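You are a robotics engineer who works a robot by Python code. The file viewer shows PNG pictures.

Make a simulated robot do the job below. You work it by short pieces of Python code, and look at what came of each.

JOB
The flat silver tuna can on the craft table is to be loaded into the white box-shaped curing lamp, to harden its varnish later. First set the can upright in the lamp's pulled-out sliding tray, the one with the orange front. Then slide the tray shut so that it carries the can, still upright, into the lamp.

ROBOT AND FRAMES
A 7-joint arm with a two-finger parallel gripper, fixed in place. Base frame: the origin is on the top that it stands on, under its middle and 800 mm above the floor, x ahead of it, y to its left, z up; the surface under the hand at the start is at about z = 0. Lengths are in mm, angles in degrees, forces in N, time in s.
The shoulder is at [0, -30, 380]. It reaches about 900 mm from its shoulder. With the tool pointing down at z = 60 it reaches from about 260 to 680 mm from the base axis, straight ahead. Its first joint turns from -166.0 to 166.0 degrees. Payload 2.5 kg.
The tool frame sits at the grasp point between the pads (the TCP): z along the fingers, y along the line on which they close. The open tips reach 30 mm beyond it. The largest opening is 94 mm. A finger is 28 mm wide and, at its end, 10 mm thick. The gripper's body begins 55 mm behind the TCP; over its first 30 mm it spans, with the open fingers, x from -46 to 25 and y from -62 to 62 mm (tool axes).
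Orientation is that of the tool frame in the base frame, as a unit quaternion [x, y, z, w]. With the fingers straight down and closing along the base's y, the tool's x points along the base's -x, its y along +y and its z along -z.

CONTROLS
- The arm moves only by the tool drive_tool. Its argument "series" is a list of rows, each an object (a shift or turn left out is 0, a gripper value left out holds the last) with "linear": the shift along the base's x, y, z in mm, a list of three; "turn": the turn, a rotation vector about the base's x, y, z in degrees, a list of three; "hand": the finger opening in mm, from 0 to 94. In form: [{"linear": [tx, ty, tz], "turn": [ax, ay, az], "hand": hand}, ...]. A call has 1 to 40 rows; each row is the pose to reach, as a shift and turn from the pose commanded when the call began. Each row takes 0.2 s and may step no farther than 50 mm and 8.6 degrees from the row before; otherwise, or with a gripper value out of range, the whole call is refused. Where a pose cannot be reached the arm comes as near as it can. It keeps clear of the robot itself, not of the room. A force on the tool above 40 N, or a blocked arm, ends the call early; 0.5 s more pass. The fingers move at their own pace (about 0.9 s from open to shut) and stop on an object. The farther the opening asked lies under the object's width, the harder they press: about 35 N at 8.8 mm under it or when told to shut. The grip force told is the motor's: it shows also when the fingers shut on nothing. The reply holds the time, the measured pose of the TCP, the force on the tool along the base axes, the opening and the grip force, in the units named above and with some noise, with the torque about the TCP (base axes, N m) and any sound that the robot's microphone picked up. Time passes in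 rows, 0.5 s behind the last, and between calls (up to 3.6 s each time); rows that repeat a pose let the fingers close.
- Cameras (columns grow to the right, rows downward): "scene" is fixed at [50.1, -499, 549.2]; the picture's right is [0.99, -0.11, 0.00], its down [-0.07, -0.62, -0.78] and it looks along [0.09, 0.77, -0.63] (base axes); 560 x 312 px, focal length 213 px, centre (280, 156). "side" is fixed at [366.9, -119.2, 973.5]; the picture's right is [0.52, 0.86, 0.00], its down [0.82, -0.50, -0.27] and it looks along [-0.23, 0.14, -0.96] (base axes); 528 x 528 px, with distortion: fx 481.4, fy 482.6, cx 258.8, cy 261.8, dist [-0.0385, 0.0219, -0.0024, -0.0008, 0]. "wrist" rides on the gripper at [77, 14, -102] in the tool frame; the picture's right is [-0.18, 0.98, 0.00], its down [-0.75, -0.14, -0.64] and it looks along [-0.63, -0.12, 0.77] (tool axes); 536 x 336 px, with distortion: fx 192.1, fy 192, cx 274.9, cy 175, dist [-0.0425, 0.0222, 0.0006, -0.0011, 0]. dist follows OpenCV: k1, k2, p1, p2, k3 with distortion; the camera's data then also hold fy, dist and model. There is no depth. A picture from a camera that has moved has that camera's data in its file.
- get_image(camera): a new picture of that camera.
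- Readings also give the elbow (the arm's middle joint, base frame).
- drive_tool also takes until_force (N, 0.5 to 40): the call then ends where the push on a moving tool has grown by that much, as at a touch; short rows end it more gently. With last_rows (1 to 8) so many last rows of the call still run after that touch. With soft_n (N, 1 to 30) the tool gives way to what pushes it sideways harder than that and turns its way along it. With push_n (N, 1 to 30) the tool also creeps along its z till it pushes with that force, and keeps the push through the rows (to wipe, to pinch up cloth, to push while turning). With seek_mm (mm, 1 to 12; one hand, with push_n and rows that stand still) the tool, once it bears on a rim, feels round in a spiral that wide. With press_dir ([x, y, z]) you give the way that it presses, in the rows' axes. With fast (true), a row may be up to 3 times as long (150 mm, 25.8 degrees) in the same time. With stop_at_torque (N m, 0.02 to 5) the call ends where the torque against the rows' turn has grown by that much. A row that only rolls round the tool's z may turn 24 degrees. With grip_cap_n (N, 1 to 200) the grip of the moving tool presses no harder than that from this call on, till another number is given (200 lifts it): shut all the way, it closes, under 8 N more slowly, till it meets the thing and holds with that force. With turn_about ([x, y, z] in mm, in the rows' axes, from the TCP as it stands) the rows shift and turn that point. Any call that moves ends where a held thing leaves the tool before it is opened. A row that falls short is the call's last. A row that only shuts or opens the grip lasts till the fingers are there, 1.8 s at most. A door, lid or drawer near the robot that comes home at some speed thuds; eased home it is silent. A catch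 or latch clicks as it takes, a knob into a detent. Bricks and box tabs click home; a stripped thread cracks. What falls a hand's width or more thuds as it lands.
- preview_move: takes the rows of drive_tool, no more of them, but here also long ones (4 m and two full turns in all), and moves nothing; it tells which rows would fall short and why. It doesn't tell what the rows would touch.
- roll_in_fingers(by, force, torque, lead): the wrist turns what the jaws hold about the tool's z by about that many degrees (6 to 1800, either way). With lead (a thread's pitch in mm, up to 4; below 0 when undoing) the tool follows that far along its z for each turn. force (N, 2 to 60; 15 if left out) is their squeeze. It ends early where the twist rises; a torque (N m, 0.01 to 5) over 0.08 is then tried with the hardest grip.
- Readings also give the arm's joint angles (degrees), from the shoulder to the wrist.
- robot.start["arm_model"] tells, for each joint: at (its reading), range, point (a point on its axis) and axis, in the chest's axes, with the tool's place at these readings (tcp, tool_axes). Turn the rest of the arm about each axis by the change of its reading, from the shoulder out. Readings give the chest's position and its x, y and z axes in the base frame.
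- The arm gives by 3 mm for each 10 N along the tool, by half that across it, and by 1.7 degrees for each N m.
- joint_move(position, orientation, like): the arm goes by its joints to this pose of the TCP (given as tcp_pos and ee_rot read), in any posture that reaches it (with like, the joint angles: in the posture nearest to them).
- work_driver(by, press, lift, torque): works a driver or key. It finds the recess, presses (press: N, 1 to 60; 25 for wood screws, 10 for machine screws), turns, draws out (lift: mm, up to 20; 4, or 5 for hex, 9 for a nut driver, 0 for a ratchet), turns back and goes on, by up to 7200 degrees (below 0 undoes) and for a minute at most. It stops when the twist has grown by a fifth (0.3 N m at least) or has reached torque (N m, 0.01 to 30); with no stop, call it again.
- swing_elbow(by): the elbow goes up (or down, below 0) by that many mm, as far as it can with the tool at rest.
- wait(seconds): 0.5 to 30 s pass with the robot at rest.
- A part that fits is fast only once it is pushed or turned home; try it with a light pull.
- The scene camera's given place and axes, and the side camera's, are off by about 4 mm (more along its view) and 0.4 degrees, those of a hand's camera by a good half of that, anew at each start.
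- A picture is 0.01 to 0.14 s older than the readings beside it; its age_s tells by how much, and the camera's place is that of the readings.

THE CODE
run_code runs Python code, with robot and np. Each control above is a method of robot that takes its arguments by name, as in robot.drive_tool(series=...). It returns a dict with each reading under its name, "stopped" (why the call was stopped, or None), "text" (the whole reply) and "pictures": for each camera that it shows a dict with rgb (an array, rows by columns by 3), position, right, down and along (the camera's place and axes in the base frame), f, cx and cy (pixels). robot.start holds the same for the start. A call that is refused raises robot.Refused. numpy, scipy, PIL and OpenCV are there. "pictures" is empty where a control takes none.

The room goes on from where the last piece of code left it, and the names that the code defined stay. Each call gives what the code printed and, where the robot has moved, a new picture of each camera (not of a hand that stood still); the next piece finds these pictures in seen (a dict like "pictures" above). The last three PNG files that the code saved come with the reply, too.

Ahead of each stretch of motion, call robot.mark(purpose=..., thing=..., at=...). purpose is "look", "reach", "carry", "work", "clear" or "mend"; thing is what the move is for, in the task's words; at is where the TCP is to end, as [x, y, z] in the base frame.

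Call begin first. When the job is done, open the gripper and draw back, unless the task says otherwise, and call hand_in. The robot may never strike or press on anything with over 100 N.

Request:
begin()

```text
The code runs in /workdir/runs/start0.
time_s: 0.0
tcp_pos: [305.7, 442.0, 283.9]
ee_rot: [0.0, 1.0, 0.0, 0.0]
wrist_force: [0.4, -0.5, -0.5]
ft_torque: [0.04, 0.02, 0.04]
width: 93.9
grasp_force: 0.1
joint angles: [-56.2, 41.1, 1.5, 81.2, -1.2, 57.6, 58.0]
elbow: [147.5, 194.0, 623.9]
chest position: [0.8, -1.2, 380.2]
chest axes: [[1.0, -0.0002, 0.0], [0.0002, 1.0, 0.0], [0.0, 0.0, 1.0]]
at 0 s; pictures: scene, wrist, side
```

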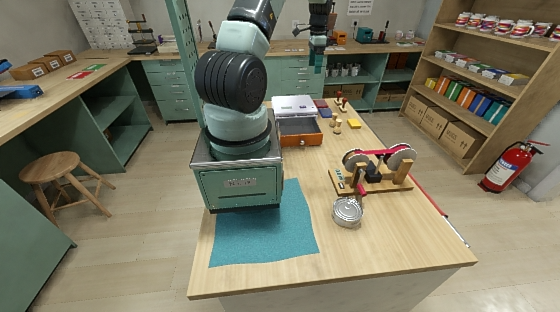

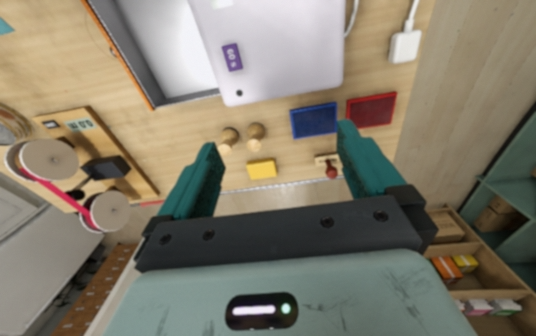

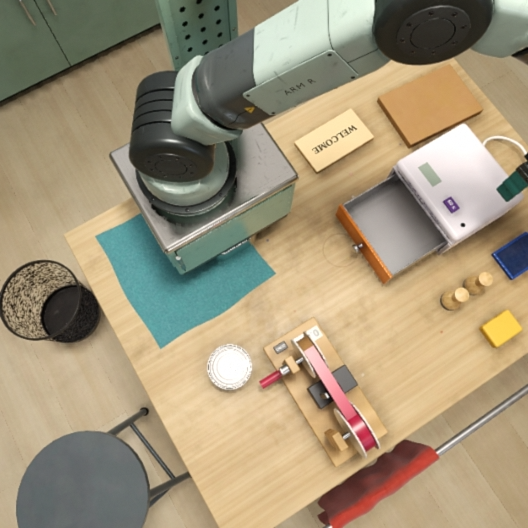

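```python
import cv2, json
from PIL import Image
print(robot.start.keys())
print(robot.start['text'])
print(robot.start['arm_model'])
for k,p in robot.start['pictures'].items():
    print(k,{a:(b if a!='rgb' else b.shape) for a,b in p.items()})
def crop(p,box,s,name):
    x0,y0,x1,y1=box
    im=Image.fromarray(np.asarray(p['rgb']).astype('uint8')[y0:y1,x0:x1]).resize(((x1-x0)*s,(y1-y0)*s),Image.BICUBIC)
    im.save(name)
P=robot.start['pictures']
crop(P['side'],(320,110,528,310),5,'a.png')
crop(P['side'],(180,300,400,480),5,'b.png')
crop(P['scene'],(255,80,435,240),6,'c.png')
```

```text
dict_keys(['stopped', 'text', 'time_s', 'tcp_pos', 'ee_rot', 'wrist_force', 'ft_torque', 'width', 'grasp_force', 'joint angles', 'elbow', 'chest position', 'chest axes', 'pictures', 'arm_model'])
time_s: 0.0
tcp_pos: [305.7, 442.0, 283.9]
ee_rot: [0.0, 1.0, 0.0, 0.0]
wrist_force: [0.4, -0.5, -0.5]
ft_torque: [0.04, 0.02, 0.04]
width: 93.9
grasp_force: 0.1
joint angles: [-56.2, 41.1, 1.5, 81.2, -1.2, 57.6, 58.0]
elbow: [147.5, 194.0, 623.9]
chest position: [0.8, -1.2, 380.2]
chest axes: [[1.0, -0.0002, 0.0], [0.0002, 1.0, 0.0], [0.0, 0.0, 1.0]]
{'at': [-56.2, 41.14, 1.54, 81.21, -1.2, 57.65, 58.01], 'range': [[-164.0, 164.0], [-84.0, 118.0], [-147.0, 147.0], [2.0, 147.0], [-164.0, 164.0], [-115.0, 115.0], [-172.0, 172.0]], 'point': [[0.0, -30.0, -110.0], [0.0, -30.0, 0.0], [40.2, 30.0, 82.6], [148.6, 193.8, 250.9], [206.3, 284.6, 226.9], [305.0, 442.7, 109.0], [305.0, 442.7, 39.0]], 'axis': [[0.0, 0.0, -1.0], [-0.831, 0.5563, 0.0], [0.366, 0.5467, 0.7531], [-0.8419, 0.5393, 0.0177], [0.4477, 0.7166, -0.5349], [-0.8481, 0.5299, 0.0001], [0.0001, 0.0003, -1.0]], 'slides': [False, False, False, False, False, False, False], 'tcp': [305.1, 442.7, -96.0], 'tool_axes': [[-1.0, 0.0002, -0.0001],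 [0.0002, 1.0, 0.0003], [0.0001, 0.0003, -1.0]]}
scene {'position': array([  50.1, -499. ,  549.2]), 'right': array([ 0.9936, -0.1132,  0.    ]), 'down': array([-0.071 , -0.6232, -0.7788]), 'along': array([ 0.0881,  0.7738, -0.6272]), 'f': 213.1, 'cx': 280.0, 'cy': 156.0, 'age_s': 0.035, 'rgb': (312, 560, 3)}
wrist {'position': array([228.6, 456.6, 386.9]), 'right': array([1.858e-01, 9.826e-01, 9.000e-04]), 'down': array([ 0.7534, -0.1431,  0.6419]), 'along': array([ 0.6308, -0.1186, -0.7669]), 'f': 192.1, 'cx': 274.9, 'cy': 175.0, 'fy': 192.0, 'dist': array([-0.0425,  0.0222,  0.0006, -0.0011,  0.    ]), 'model': 'radial', 'age_s': 0.045, 'rgb': (336, 536, 3)}
side {'position': array([ 366.9, -119.2,  973.5]), 'right': array([0.5183, 0.8552, 0.    ]), 'down': array([ 0.8228, -0.4987, -0.2725]), 'along': array([-0.2331,  0.1413, -0.9621]), 'f': 481.4, 'cx': 258.8, 'cy': 261.8, 'fy': 482.6, 'dist': array([-0.0385,  0.0219, -0.0024, -0.0008,  0.    ]), 'model': 'radial', 'age_s': 0.035, 'rgb': (528, 528, 3)}
at 0 s; pictures: a.png, b.png, c.png
```

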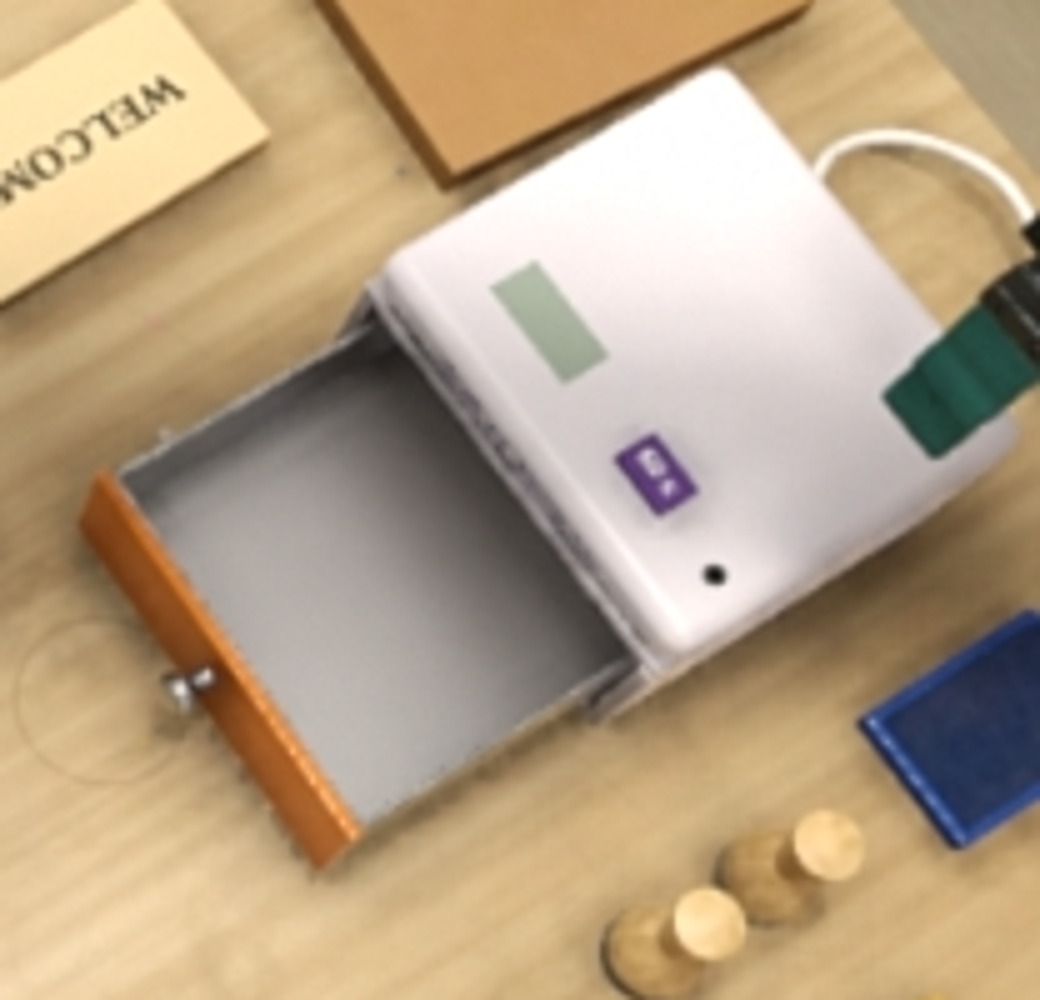

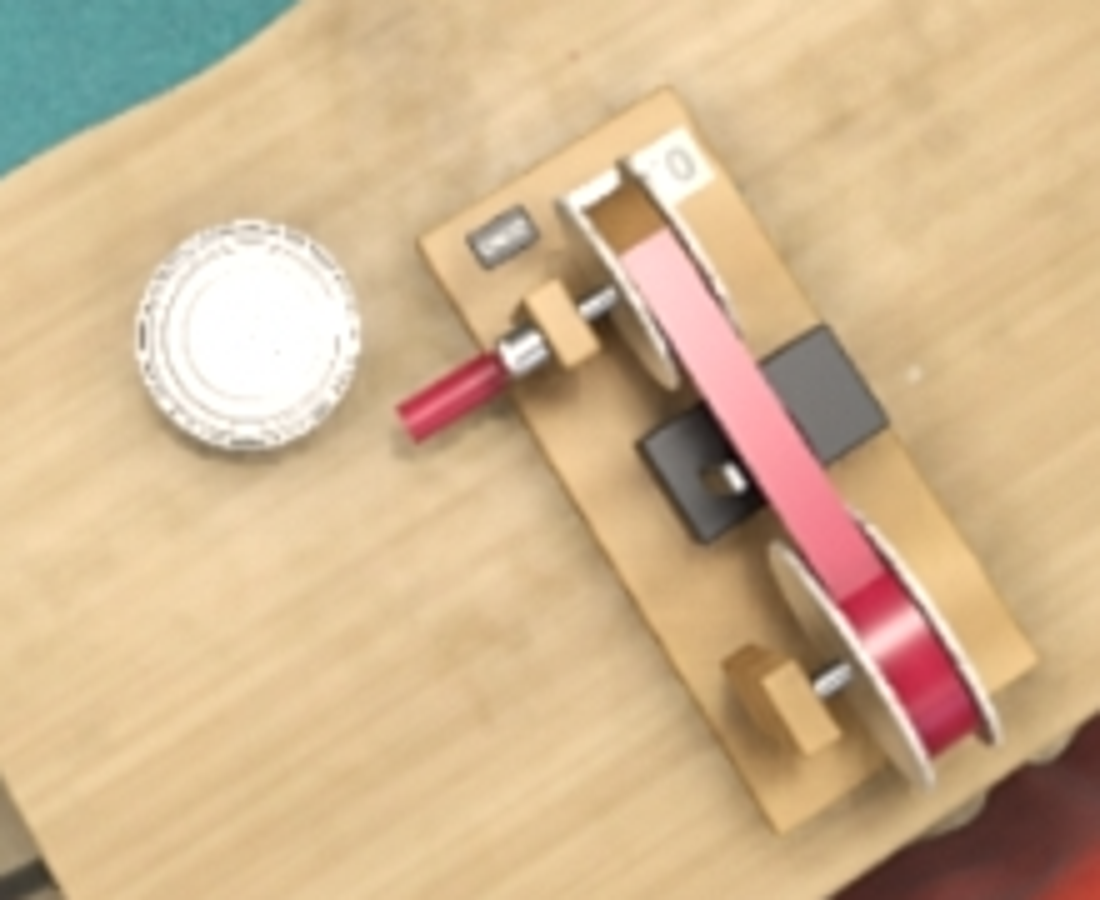

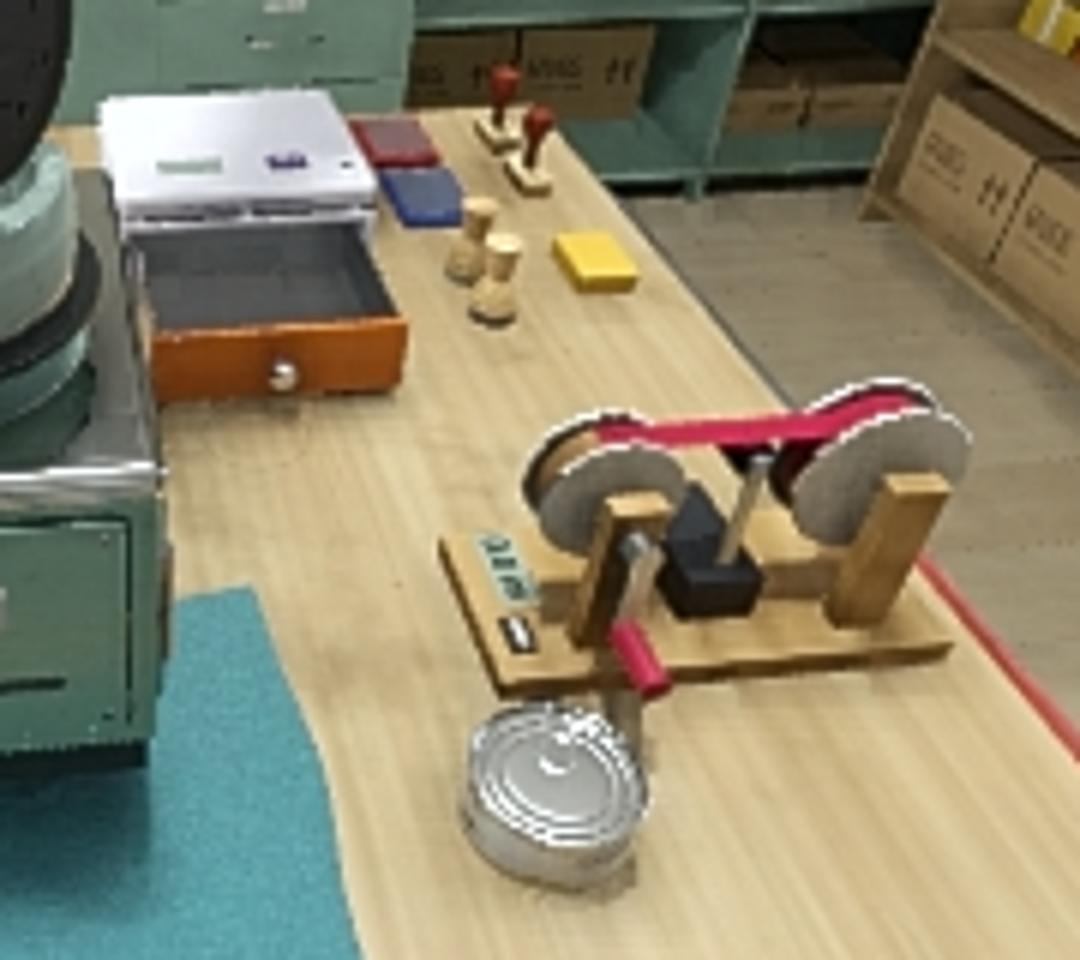

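```python
def Kof(p): return np.array([[p['f'],0,p['cx']],[0,p.get('fy',p['f']),p['cy']],[0,0,1.]])
def Dof(p): return np.array(p.get('dist',np.zeros(5)),float)
def Rof(p): return np.array([p['right'],p['down'],p['along']],float)
def ray(p,uv):
    n=cv2.undistortPoints(np.array([[uv]],float),Kof(p),Dof(p))[0,0]
    d=Rof(p).T@np.array([n[0],n[1],1]); return np.array(p['position'],float),d/np.linalg.norm(d)
def onz(p,uv,z):
    o,d=ray(p,uv); return o+d*(z-o[2])/d[2]
def proj(p,X):
    X=np.atleast_2d(np.array(X,float)); c=(X-np.array(p['position']))@Rof(p).T
    return cv2.projectPoints(c,np.zeros(3),np.zeros(3),Kof(p),Dof(p))[0][:,0]
def tri(*obs):
    A=np.zeros((3,3));b=np.zeros(3);rs=[]
    for p,uv in obs:
        o,d=ray(p,uv);M=np.eye(3)-np.outer(d,d);A+=M;b+=M@o;rs.append((o,M))
    X=np.linalg.solve(A,b);return X.round(1),[round(float(np.linalg.norm(M@(X-o))),1) for o,M in rs]
def un(box,s,x,y): return (box[0]+(x+.5)/s-.5, box[1]+(y+.5)/s-.5)
A=lambda x,y:(P['side'],un((320,110),5,x,y))
B=lambda x,y:(P['side'],un((180,300),5,x,y))
C=lambda x,y:(P['scene'],un((255,80),6,x,y))
print('can top',tri(B(248,335),C(558,775)))
print('knob',tri(A(180,690),C(283,375)))
print('front top right',tri(A(360,835),C(405,320)))
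print('front bot right',tri(A(322,868),C(400,385)))
print('front top left',tri(A(108,470),C(150,335)))
print('lamp dot',tri(A(714,574),C(346,164)))
print('60s',tri(A(656,474),C(287,161)))
print('crank end',tri(B(408,425),C(657,686)))
print('base corner',tri(B(420,243),C(502,683)))
print('base corner',tri(B(668,88),C(442,537)))
print('base corner',tri(B(782,832),C(952,642)))
print('cloth corner',tri((P['side'],(275,273)),C(250,587)))
print('cloth corner',tri((P['side'],(160,348)),(P['scene'],(319,252))))
print('peg',tri(A(708,923),C(503,243)))
crop(P['wrist'],(0,0,268,240),4,'a.png')
crop(P['wrist'],(180,0,448,200),4,'b.png')
crop(P['scene'],(322,186,374,236),18,'c.png')
```

```text
can top (array([ 288.8, -137.6,   41.5]), [0.1, 0.1])
knob (array([218.8, 199.1,  48.2]), [0.1, 0.1])
front top right (array([306.6, 217.5,  73.7]), [1.0, 1.0])
front bot right (array([307.6, 215. ,  21.5]), [0.4, 0.4])
front top left (array([130.6, 217.9,  74.5]), [0.7, 0.7])
lamp dot (array([297.8, 378.1, 113.2]), [0.6, 0.6])
60s (array([253.4, 382.9, 115.6]), [0.1, 0.1])
crank end (array([ 349.1, -103.2,   59.1]), [0.2, 0.2])
base corner (array([290.7, -61.9,  21.4]), [0.8, 0.8])
base corner (array([290.6,  53.7,  23.6]), [0.1, 0.1])
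base corner (array([546.5, -61.5,  23.3]), [1.4, 1.4])
cloth corner (array([170.6,  39. ,   8.6]), [0.5, 0.5])
cloth corner (array([ 182.6, -237.6,    6.9]), [0.7, 0.7])
peg (array([405.9, 310.9,  75.4]), [0.0, 0.0])
at 0 s; pictures: a.png, b.png, c.png
```

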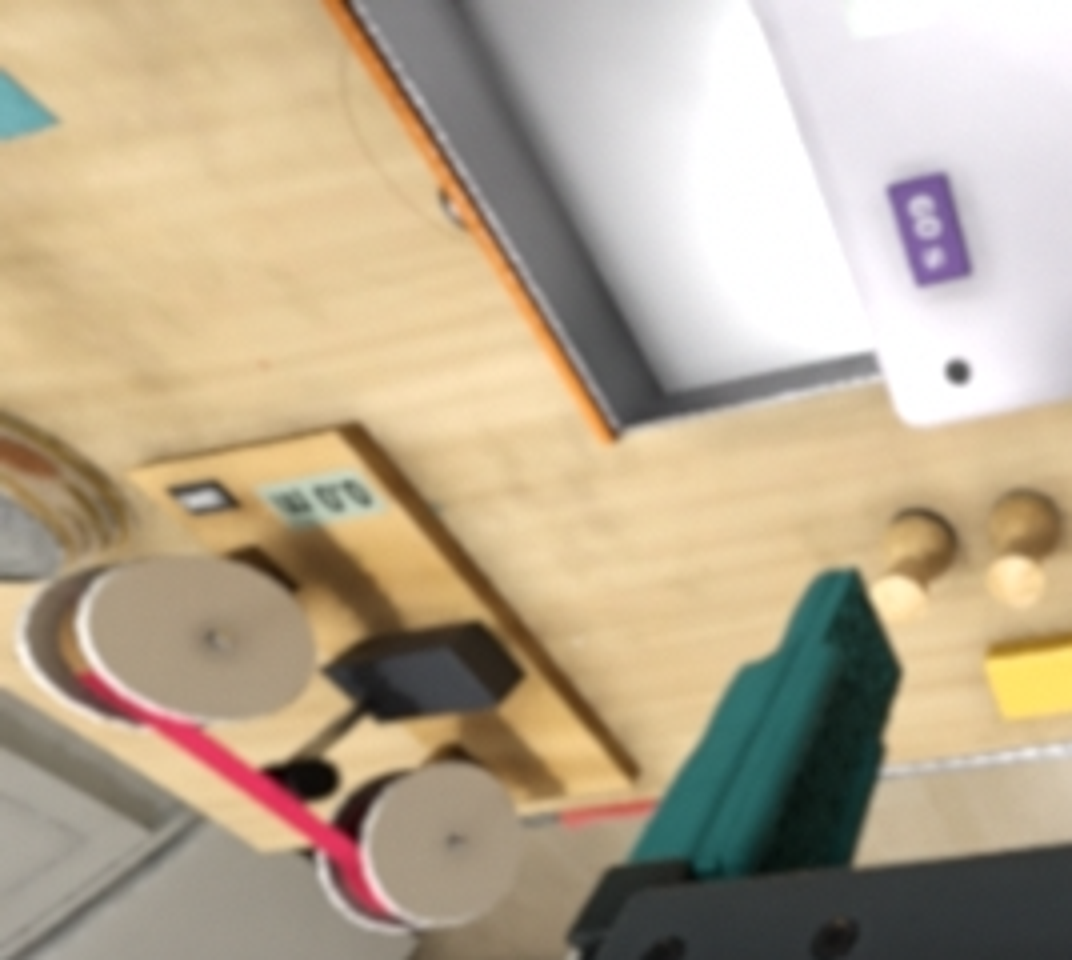

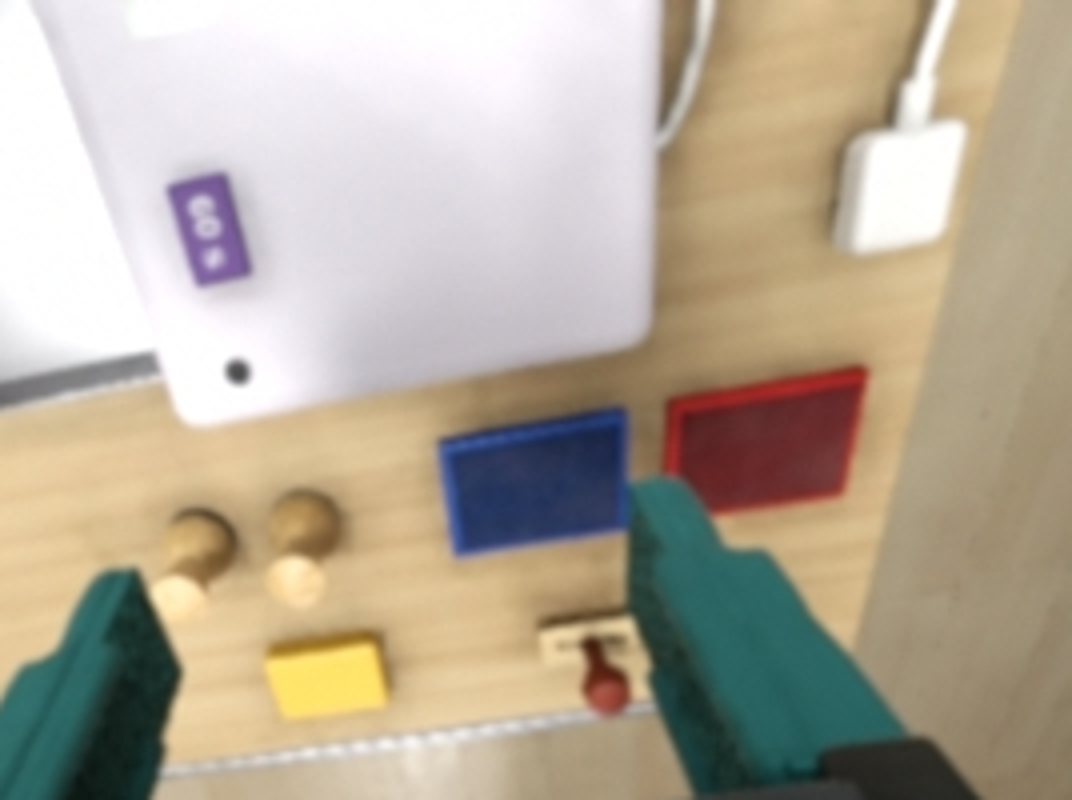

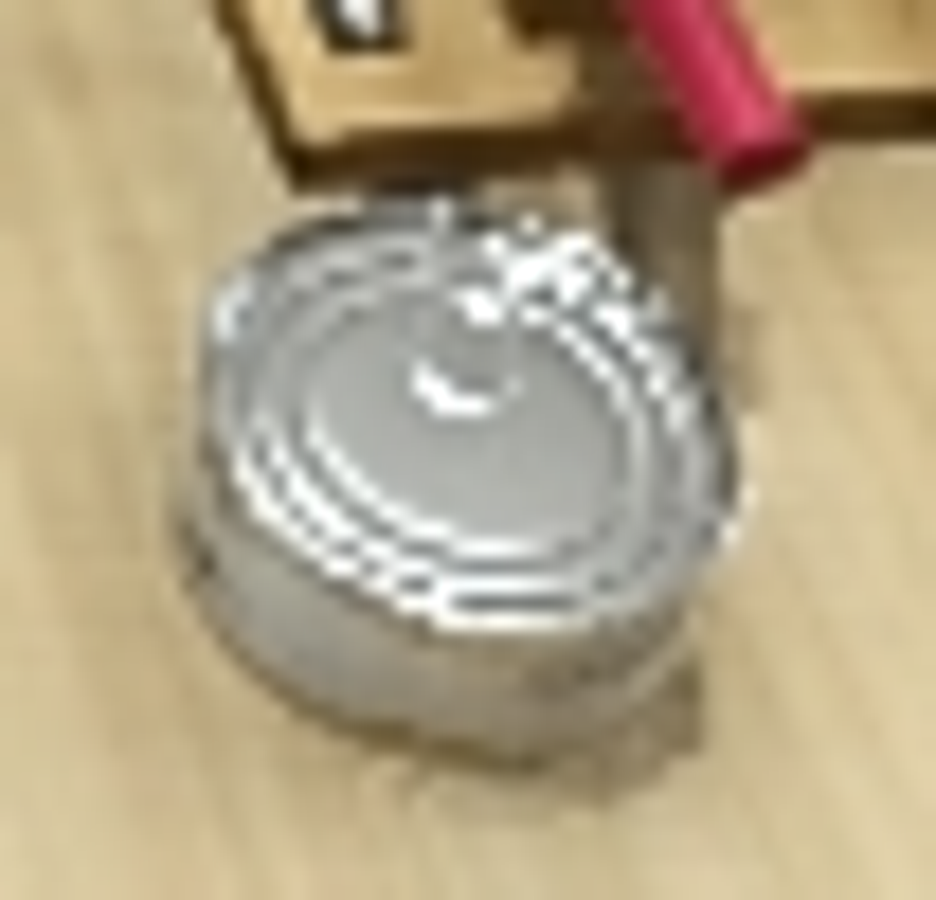

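```python
from scipy.optimize import least_squares
from scipy.spatial.transform import Rotation as Rot
W1=lambda x,y:(P['wrist'],un((0,0),4,x,y))
pts={
'dot':[A(714,574),C(346,164),W1(958,371)],
'60s':[A(656,474),C(287,161),W1(930,230)],
'cloth':[(P['side'],(275,273)),C(250,587),W1(60,122)],
'b1':[B(420,243),C(502,683),W1(132,470)],
'b2':[B(668,88),C(442,537),W1(340,430)],
'ftr':[A(360,835),C(405,320),W1(610,441)],
'peg1':[A(708,923),C(503,243),W1(900,597)],
'peg2':[A(828,845),C(480,206),W1(1016,580)],
'btn':[B(503,238),C(518,633),W1(200,498)],
'b3':[B(782,832),C(952,642)],
}
names={id(P[k]):k for k in P}
def adj(p,v):
    q=dict(p);R=Rot.from_rotvec(np.radians(v[3:]))
    q['position']=np.array(p['position'])+v[:3]
    for k in('right','down','along'):q[k]=R.apply(p[k])
    return q
cams=['side','scene','wrist']
X0=np.array([tri(*o)[0] for o in pts.values()])
for k,o in pts.items(): print(k,tri(*o))
def res(v):
    Q={c:adj(P[c],v[6*i:6*i+6]) for i,c in enumerate(cams)}
    X=v[18:].reshape(-1,3);r=[]
    for x,o in zip(X,pts.values()):
        for p,uv in o: r+=list((proj(Q[names[id(p)]],x)[0]-uv)/0.5)
    r+=list(v[:18]/np.array([3]*3+[.3]*3+[3]*3+[.3]*3+[1.6]*3+[.17]*3))
    r.append((X[2,2]-1.5)/1.5)
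    return r
s=least_squares(res,np.r_[np.zeros(18),X0.ravel()],diff_step=None,x_scale=1.0)
print(s.cost,s.x[:18].round(2).reshape(3,6))
for k,x in zip(pts,s.x[18:].reshape(-1,3)):print(k,x.round(1))
Q={c:adj(P[c],s.x[6*i:6*i+6]) for i,c in enumerate(cams)}
def T(*obs): return tri(*[(Q[names[id(p)]],uv) for p,uv in obs])
def Z(o,z): return onz(Q[names[id(o[0])]],o[1],z).round(1)
print('can top',T(B(248,335),C(558,775)))
print('knob',T(A(180,690),C(283,375)))
print('front top left',T(A(108,470),C(150,335)))
print('front bot right',T(A(322,868),C(400,385)))
print('can rim',[Z(B(*u),36) for u in[(135,335),(361,335),(248,219),(248,451)]])
print('tray wall/lamp right',T(A(632,660),C(358,225)),'left',Z(A(378,318),66))
for z in(10,15,20,25):print('floor corner',Z(W1(668,393),z))
print('inner top corner',Z(W1(620,430),66))
print('lamp top front',Z(A(385,272),104),Z(A(668,655),104),Z(W1(880,360),104),Z(W1(752,0),104))
print('lamp foot',Z(A(595,718),0))
print('pedestal',T((P['side'],(298,178)),(P['scene'],(273,108))),T((P['side'],(166,251)),(P['scene'],(282,158))))
```

```text
dot (array([299.7, 388.3, 105. ]), [5.5, 3.1, 3.6])
60s (array([255.1, 393.2, 107.4]), [5.7, 2.9, 3.9])
cloth (array([171.8,  43.9,  -0.2]), [4.5, 3.0, 3.7])
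b1 (array([292.2, -58.5,  13.7]), [3.7, 2.7, 2.5])
b2 (array([292.1,  59. ,  14.6]), [4.3, 3.2, 2.9])
ftr (array([308.5, 224.3,  66.1]), [4.5, 3.1, 3.0])
peg1 (array([408.3, 319.7,  66.8]), [4.7, 3.6, 3.0])
peg2 (array([408.7, 378.4,  68. ]), [4.5, 3.2, 2.9])
btn (array([308.7, -30.4,  21.8]), [3.7, 2.7, 2.6])
b3 (array([546.5, -61.5,  23.3]), [1.4, 1.4])
6.6501817235027065 [[ 0.52  0.32  1.15  0.1  -0.1  -0.33]
 [ 1.59  1.86 -2.49 -0.22  0.04  0.02]
 [-0.6  -0.62  1.76 -0.14  0.04  0.01]]
dot [301.6 388.9 101.1]
60s [256.9 393.8 103.4]
cloth [173.5  43.6   0.3]
b1 [292.8 -59.5  14.4]
b2 [292.8  57.9  14.3]
ftr [310.3 223.3  64.5]
peg1 [410.8 319.3  63.4]
peg2 [411.4 378.7  64.2]
btn [309.2 -31.3  22.3]
b3 [550.1 -59.4  16.2]
can top (array([ 290.6, -135.6,   35. ]), [0.6, 0.6])
knob (array([221.2, 205.8,  38.1]), [0.3, 0.3])
front top left (array([132.1, 225.3,  64.4]), [0.3, 0.3])
front bot right (array([311. , 221.6,  11. ]), [0.4, 0.4])
can rim [array([ 267.6, -172.1,   36. ]), array([312.8, -98.3,  36. ]), array([ 252.3, -112.7,   36. ]), array([ 327.3, -157.2,   36. ])]
tray wall/lamp right (array([309.2, 359.7,  63.8]), [0.7, 0.7]) left [135.5 358.9  66. ]
floor corner [307.8 226.   10. ]
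floor corner [306.8 229.   15. ]
floor corner [305.7 232.1  20. ]
floor corner [304.7 235.1  25. ]
inner top corner [306.2 231.3  66. ]
lamp top front [130.3 353.3 104. ] [318.1 351.4 104. ] [292.1 363.6 104. ] [194.9 363.6 104. ]
lamp foot [318.1 363.4   0. ]
pedestal (array([100.4, 124.1, 237.4]), [0.8, 0.8]) (array([  98. , -125.8,  237.2]), [0.3, 0.3])
at 0 s; pictures: none, as the robot has not moved
```

```python
from scipy.interpolate import PchipInterpolator, CubicSpline
R0=Rot.from_quat([0,1,0,0])
def ori(yaw,tilt=0): return Rot.from_euler('x',tilt,degrees=True)*Rot.from_euler('z',yaw,degrees=True)*R0
cmd={'p':np.array(robot.start['tcp_pos'],float),'R':R0}
def bez(c,t):
    c=[np.array(x,float) for x in c]
    while len(c)>1:c=[(1-t)*a+t*b for a,b in zip(c[:-1],c[1:])]
    return c[0]
def plan(ctrl,R=None,step=40,hand=None,rwin=(0,1),nmin=2,hand_at=0):
    R=cmd['R'] if R is None else R
    pp=np.array([bez([cmd['p']]+list(ctrl),t) for t in np.linspace(0,1,400)])
    L=np.r_[0,np.cumsum(np.linalg.norm(np.diff(pp,axis=0),axis=1))]
    rv=np.degrees((R*cmd['R'].inv()).as_rotvec())
    for n in range(nmin,41):
        tt=(np.arange(n)+.5)/n; v=np.minimum(1,np.minimum(tt,1-tt)/.25); v=np.sin(v*np.pi/2); u=np.cumsum(v)/v.sum()
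        w=np.clip((u-rwin[0])/(rwin[1]-rwin[0]),0,1)
        if np.diff(np.r_[0,u]).max()*L[-1]<=step and np.diff(np.r_[0,w]).max()*np.linalg.norm(rv)<=7.5:break
    rows=[]
    for a,b in zip(u,w):
        p=np.array([np.interp(a*L[-1],L,pp[:,i]) for i in range(3)])
        r={'linear':(p-cmd['p']).round(2).tolist(),'turn':(rv*b).round(3).tolist()}
        if hand is not None and a>=hand_at:r['hand']=hand
        rows.append(r)
    return rows
def show(rows):
    for r in rows:print((cmd['p']+r['linear']).round(0),np.round(r['turn'],0),r.get('hand'))
def go(rows,**k):
    r=robot.drive_tool(series=rows,**k)
    if r['stopped']:
        cmd['p']=np.array(r['tcp_pos'],float);cmd['R']=Rot.from_quat(r['ee_rot'])
    else:
        cmd['p']=cmd['p']+np.array(rows[-1].get('linear',[0,0,0]));cmd['R']=Rot.from_rotvec(np.radians(rows[-1].get('turn',[0,0,0])))*cmd['R']
    print(r['text']);print('stopped',r['stopped'],'cmd',cmd['p'].round(1));return r
print('reel top',T(B(645,245),C(605,432)),'post',T(B(560,323),C(640,503)))
rows=plan([(310,100,310),(290,-135,330),(290,-135,280),(290,-135,105)],ori(60),step=46,rwin=(0,.85))
show(rows)
print(robot.preview_move(series=rows)['text'])
```

```text
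reel top (array([344.4,  -1.6, 138. ]), [0.4, 0.4]) post (array([351.2, -39.4, 121.3]), [0.7, 0.7])
[306. 435. 284.] [0. 0. 1.] None
[306. 415. 286.] [0. 0. 3.] None
[306. 384. 288.] [0. 0. 6.] None
[306. 345. 291.] [ 0.  0. 10.] None
[306. 302. 294.] [ 0.  0. 14.] None
[306. 258. 298.] [ 0.  0. 18.] None
[305. 214. 300.] [ 0.  0. 22.] None
[304. 170. 303.] [ 0.  0. 27.] None
[303. 126. 304.] [ 0.  0. 31.] None
[301.  82. 305.] [ 0.  0. 35.] None
[300.  38. 305.] [ 0.  0. 40.] None
[298.  -6. 301.] [ 0.  0. 44.] None
[295. -49. 293.] [ 0.  0. 48.] None
[293. -89. 276.] [ 0.  0. 53.] None
[ 291. -118.  244.] [ 0.  0. 57.] None
[ 290. -131.  202.] [ 0.  0. 60.] None
[ 290. -134.  163.] [ 0.  0. 60.] None
[ 290. -135.  132.] [ 0.  0. 60.] None
[ 290. -135.  112.] [ 0.  0. 60.] None
[ 290. -135.  105.] [ 0.  0. 60.] None
every row is in reach
at 0 s; pictures: scene, wrist, side
```

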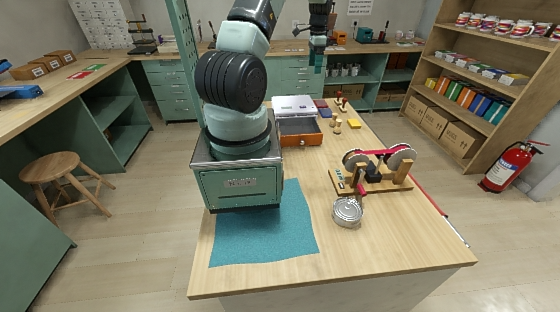

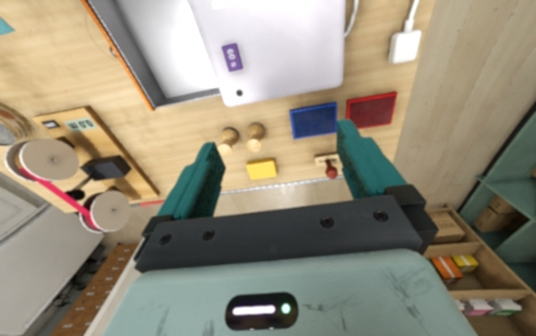

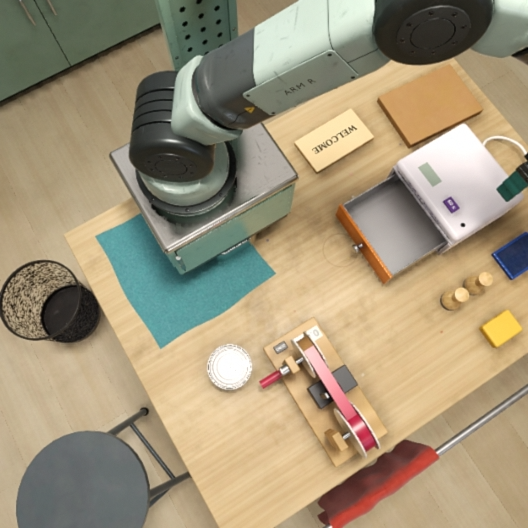

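```python
robot.mark(purpose="reach",thing="flat silver tuna can",at=[290,-135,36])
r=go(rows)
```

```text
time_s: 4.4
tcp_pos: [290.9, -135.1, 105.8]
ee_rot: [-0.5, 0.866, -0.001, 0.001]
wrist_force: [-0.9, -1.1, -0.1]
ft_torque: [0.02, 0.0, 0.02]
width: 93.9
grasp_force: 0.1
joint angles: [20.1, 40.5, 0.1, 138.7, 5.8, 0.7, -85.9]
elbow: [249.3, -121.2, 635.1]
joints allow a turn about the tool's z of: [360.0, -180.0]
chest position: [0.8, -1.2, 380.2]
chest axes: [[1.0, 0.0, 0.0], [0.0, 1.0, 0.0], [0.0, 0.0, 1.0]]
stopped None cmd [ 290. -135.  105.]
at 4 s; pictures: scene, wrist, side
```

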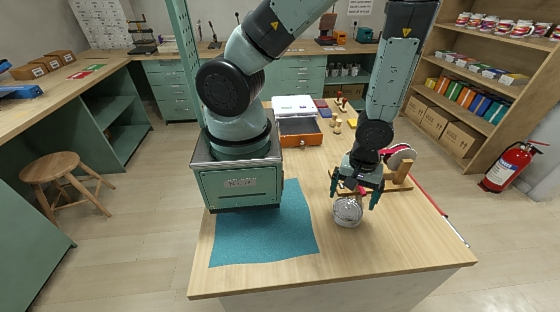

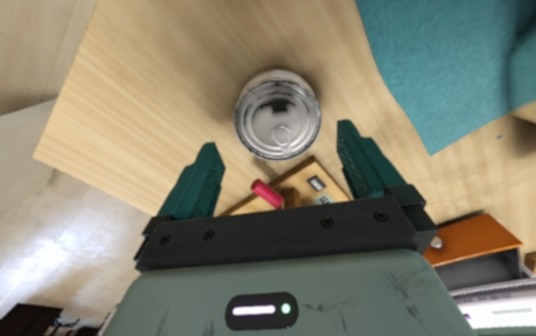

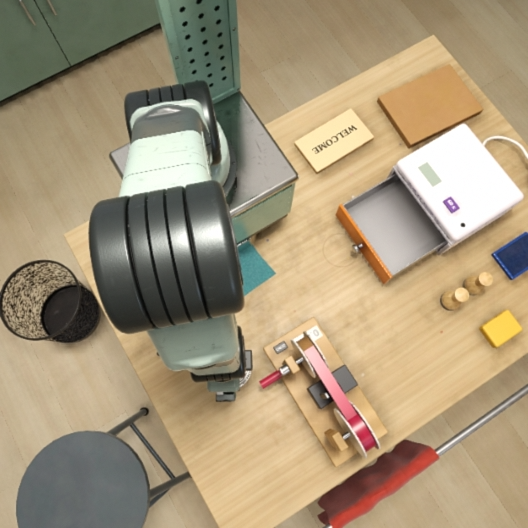

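```python
S1=dict(seen);r1=r
w=S1['wrist'];print({a:b for a,b in w.items() if a!='rgb'})
def overlay(p,box,s,name,curves):
    x0,y0,x1,y1=box
    im=np.array(Image.fromarray(np.asarray(p['rgb']).astype('uint8')[y0:y1,x0:x1]).resize(((x1-x0)*s,(y1-y0)*s),Image.BICUBIC))
    for X,c in curves:
        for u in proj(p,X):
            cv2.circle(im,(int(round((u[0]-x0+.5)*s-.5)),int(round((u[1]-y0+.5)*s-.5))),2,c,-1)
    Image.fromarray(im).save(name)
def circ(c,rad,z,n=48):
    a=np.linspace(0,2*np.pi,n,endpoint=False);return np.c_[c[0]+rad*np.cos(a),c[1]+rad*np.sin(a),np.full(n,z)]
Rt=Rot.from_quat(r['ee_rot']);tp=np.array(r['tcp_pos'])
tips=np.array([[x,y,30] for x in(-14,-7,0,7,14) for y in(-57,-47,47,57)])
overlay(w,(180,50,380,200),6,'a.png',[(circ((290,-135),43,35),(255,0,0)),(circ((290,-135),43,0),(0,0,255)),(tp+Rt.apply(tips),(255,255,0))])
crop(w,(220,55,340,175),9,'b.png')
crop(w,(296,130,536,336),5,'c.png')
```

```text
{'position': array([ 238.4, -195.2,  207.1]), 'right': array([-0.7597,  0.6502,  0.0009]), 'down': array([0.4974, 0.5803, 0.6448]), 'along': array([ 0.4187,  0.4903, -0.7643]), 'f': 192.1, 'cx': 274.9, 'cy': 175.0, 'fy': 192.0, 'dist': array([-0.0425,  0.0222,  0.0006, -0.0011,  0.    ]), 'model': 'radial', 'age_s': 0.033}
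at 4 s; pictures: a.png, b.png, c.png
```

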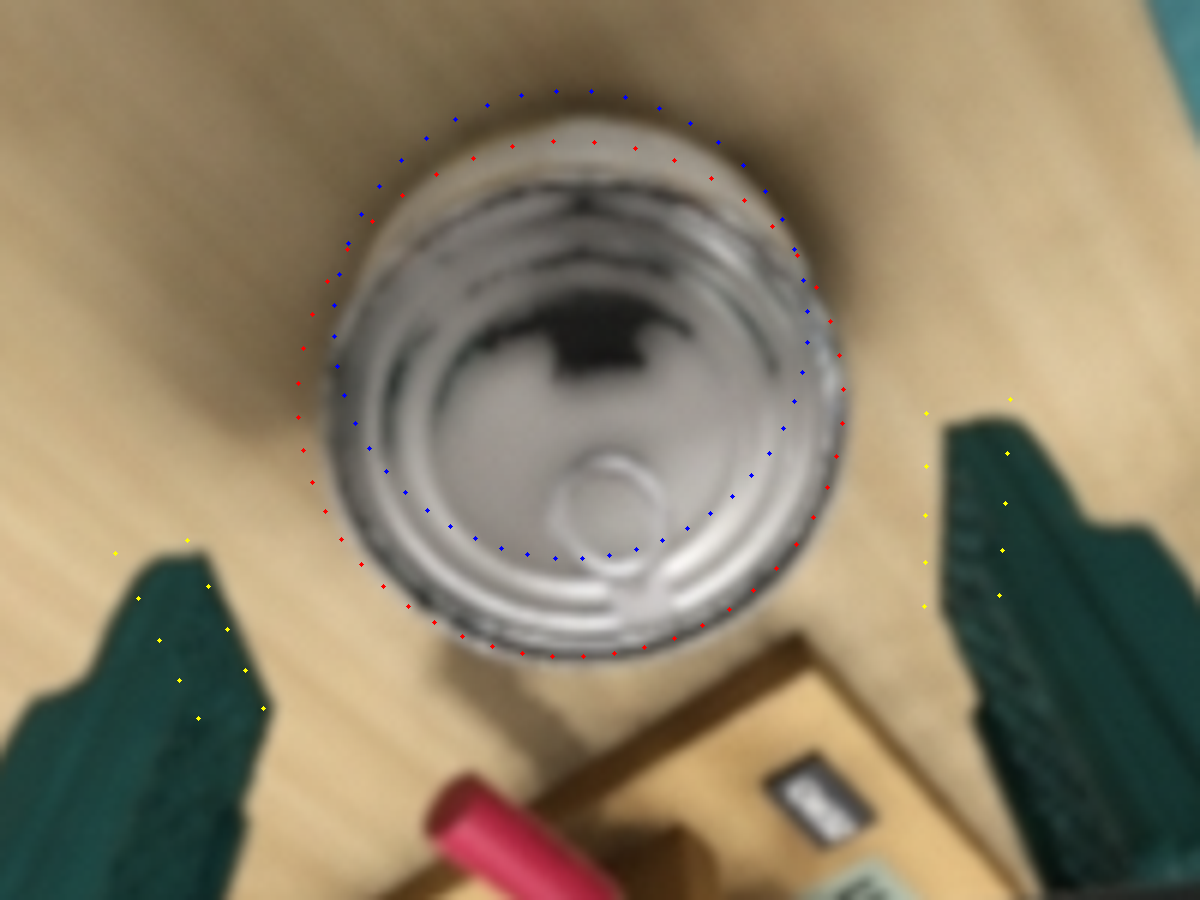

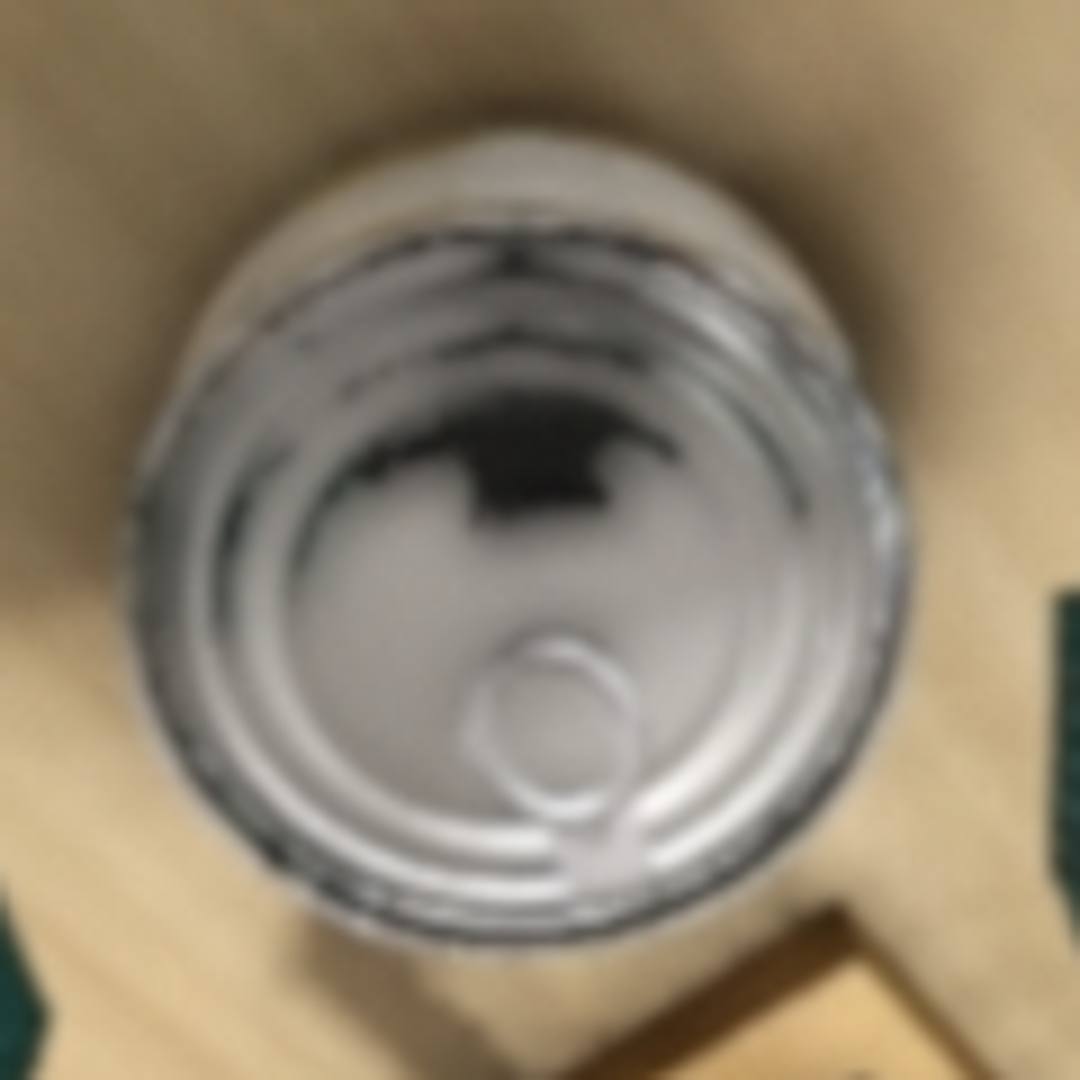

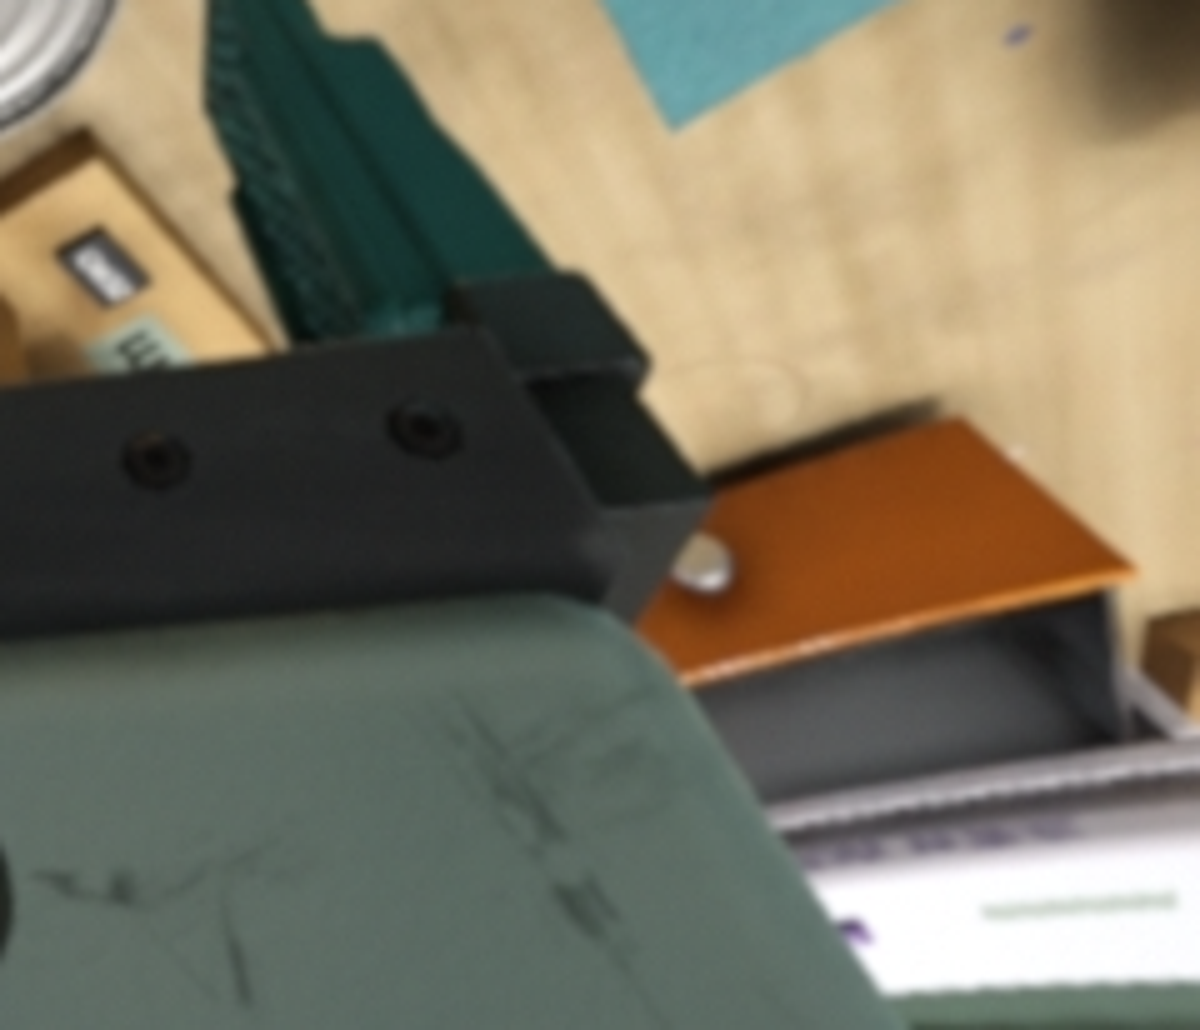

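```python
names[id(w)]='wrist1'
Wa=lambda x,y:(w,un((180,50),6,x,y));Wb=lambda x,y:(w,un((220,55),9,x,y));Wc=lambda x,y:(w,un((296,130),5,x,y))
pts2={k:list(v) for k,v in pts.items()}
pts2['cloth'].append(Wc(675,133));pts2['b1'].append(Wa(812,662));pts2['btn'].append(Wa(820,803))
pts2['ftl']=[A(108,470),Wc(1136,570)];pts2['fbl']=[A(80,522),Wc(958,418)]
pts2['knob']=[A(180,690),C(283,375),Wc(703,563)]
pts2['crank']=[B(408,425),C(657,686),Wa(452,803)]
pts2['tcorner']=[(P['scene'],(478,261)),(w,(33,157))]
X0=np.array([tri(*o)[0] for o in pts2.values()])
def adjw(p,v): # correction in camera axes
    M=Rof(p).T;return adj(p,np.r_[M@v[:3],M@v[3:]])
rim=[Wb(*u) for u in[(120,580),(160,740),(270,878),(400,942),(520,955),(680,915),(820,790),(895,660),(912,550),(870,420),(760,295),(640,232),(520,215),(380,240),(240,335)]]+[B(*u) for u in[(136,335),(360,335),(248,220),(248,449)]]
Sc=lambda x,y:(P['scene'],un((322,186),18,x,y))
rim+=[Sc(*u) for u in[(205,350),(745,490),(400,200),(530,632),(300,550),(640,290)]]
bot=[Wb(540,130),Wb(700,180),Wb(800,280),Wb(380,170),Wb(260,258),Sc(480,765),Sc(330,715),Sc(230,625)]
tipo=[(Wa(945,425),(1,47)),(Wa(940,605),(-1,47)),(Wa(206,551),(1,-47)),(Wa(276,708),(-1,-47))]
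def mk(v): return {'side':adj(P['side'],v[:6]),'scene':adj(P['scene'],v[6:12]),'wrist':adjw(P['wrist'],v[12:18]+v[18:24]),'wrist1':adjw(w,v[12:18]+v[24:30])}
def res(v):
    Q=mk(v);cx,cy,rad,h,z0,hw=v[30:36]
    X=v[36:].reshape(-1,3);r=[]
    for x,o in zip(X,pts2.values()):
        for p,uv in o: r+=list((proj(Q[names[id(p)]],x)[0]-uv)/0.5)
    r+=list(v[:30]/np.array([3]*3+[.3]*3+[3]*3+[.3]*3+[1.6]*3+[.2]*3+([.5]*3+[.07]*3)*2))
    r.append((X[2,2]-1-z0)/1);r.append(z0/2)
    for p,uv in rim:r.append((np.hypot(*(onz(Q[names[id(p)]],uv,h)[:2]-[cx,cy]))-rad)/(.6 if p is w else 1.5))
    for p,uv in bot:r.append((np.hypot(*(onz(Q[names[id(p)]],uv,z0+1)[:2]-[cx,cy]))-rad+.5)/(1 if p is w else 2))
    for (p,uv),(a,b) in tipo:r+=list((proj(Q['wrist1'],tp+Rt.apply([a*hw,b,30]))[0]-uv)/.8)
    return r
s=least_squares(res,np.r_[np.zeros(30),290,-135,43,35,0,13,X0.ravel()],loss='soft_l1')
print(s.cost,s.x[:36].round(2).reshape(-1,6))
for k,x in zip(pts2,s.x[36:].reshape(-1,3)):print(k,x.round(1))
V=s.x.copy();Q=mk(V)
print('tray wall/lamp right',T(A(632,660),C(358,225)))
for z in(5,10,15,20):print('floor corner',Z(W1(668,393),z))
print('inner top corner',Z(W1(620,430),63))
```

```text
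20.161594765735586 [[ 4.8000e-01  1.0600e+00 -1.4300e+00  1.2000e-01 -1.3000e-01 -2.5000e-01]
 [ 1.4000e+00  3.7500e+00 -4.1300e+00 -2.8000e-01 -7.0000e-02  8.0000e-02]
 [-2.0100e+00 -3.0000e-01 -6.3000e-01  2.0000e-02  3.0000e-02 -6.0000e-02]
 [ 6.0000e-02  1.0000e-01 -7.0000e-02 -1.0000e-02  1.0000e-02 -1.0000e-02]
 [-2.0000e-01 -1.3000e-01  1.0000e-02  1.0000e-02 -0.0000e+00  0.0000e+00]
 [ 2.9144e+02 -1.3347e+02  4.1880e+01  3.5400e+01 -1.0600e+00  1.3180e+01]]
dot [301.3 388.7 100.3]
60s [256.6 393.5 102.6]
cloth [174.1  45.1  -0.2]
b1 [292.7 -58.4  12.5]
b2 [292.9  58.7  13.1]
ftr [310.1 223.6  63.6]
peg1 [410.3 319.5  62.7]
peg2 [410.9 378.8  63.5]
btn [309.5 -30.6  20.6]
b3 [550.  -58.2  15.6]
ftl [132.  225.9  61.3]
fbl [133.1 221.9   9.2]
knob [221.  206.6  35.8]
crank [ 351.7 -100.2   48.5]
tcorner [ 587.4 -298.5   -8.5]
tray wall/lamp right (array([308.9, 360.1,  62.4]), [0.8, 0.8])
floor corner [308.5 223.9   5. ]
floor corner [307.5 226.9  10. ]
floor corner [306.4 229.9  15. ]
floor corner [305.4 232.9  20. ]
inner top corner [306.5 230.2  63. ]
at 4 s; pictures: none, as the robot has not moved
```

```python
robot.mark(purpose="reach",thing="flat silver tuna can",at=[291,-133.5,35])
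rows=plan([(290.8,-133.5,85),(290.8,-133.5,70),(290.8,-133.5,35)],step=14)
r=go(rows)
if not r['stopped'] and np.linalg.norm(r['wrist_force'])<4:
    r=go([{'hand':70}])
```

```text
time_s: 6.1
tcp_pos: [288.5, -133.2, 34.1]
ee_rot: [-0.5, 0.866, 0.0, 0.001]
wrist_force: [0.0, -0.2, -0.5]
ft_torque: [-0.02, -0.02, 0.02]
width: 93.9
grasp_force: 0.0
joint angles: [20.6, 53.8, 1.0, 134.4, 4.8, -8.2, -84.7]
elbow: [297.9, -141.7, 565.0]
joints allow a turn about the tool's z of: [350.0, -180.0]
chest position: [0.8, -1.2, 380.2]
chest axes: [[1.0, 0.0, 0.0], [0.0, 1.0, 0.0], [0.0, 0.0, 1.0]]
stopped None cmd [ 290.8 -133.5   35. ]
time_s: 6.9
tcp_pos: [288.7, -133.2, 34.3]
ee_rot: [-0.5, 0.866, 0.0, 0.001]
wrist_force: [0.7, 0.4, 0.1]
mean force: [0.38, 0.16, 0.18]
ft_torque: [-0.02, 0.01, 0.0]
width: 85.9
grasp_force: 35.0
joint angles: [20.6, 53.8, 1.0, 134.4, 4.8, -8.2, -84.7]
elbow: [297.9, -141.7, 565.0]
joints allow a turn about the tool's z of: [350.0, -180.0]
chest position: [0.8, -1.2, 380.2]
chest axes: [[1.0, 0.0, 0.0], [0.0, 1.0, 0.0], [0.0, 0.0, 1.0]]
stopped None cmd [ 290.8 -133.5   35. ]
at 7 s; pictures: scene, wrist, side
```

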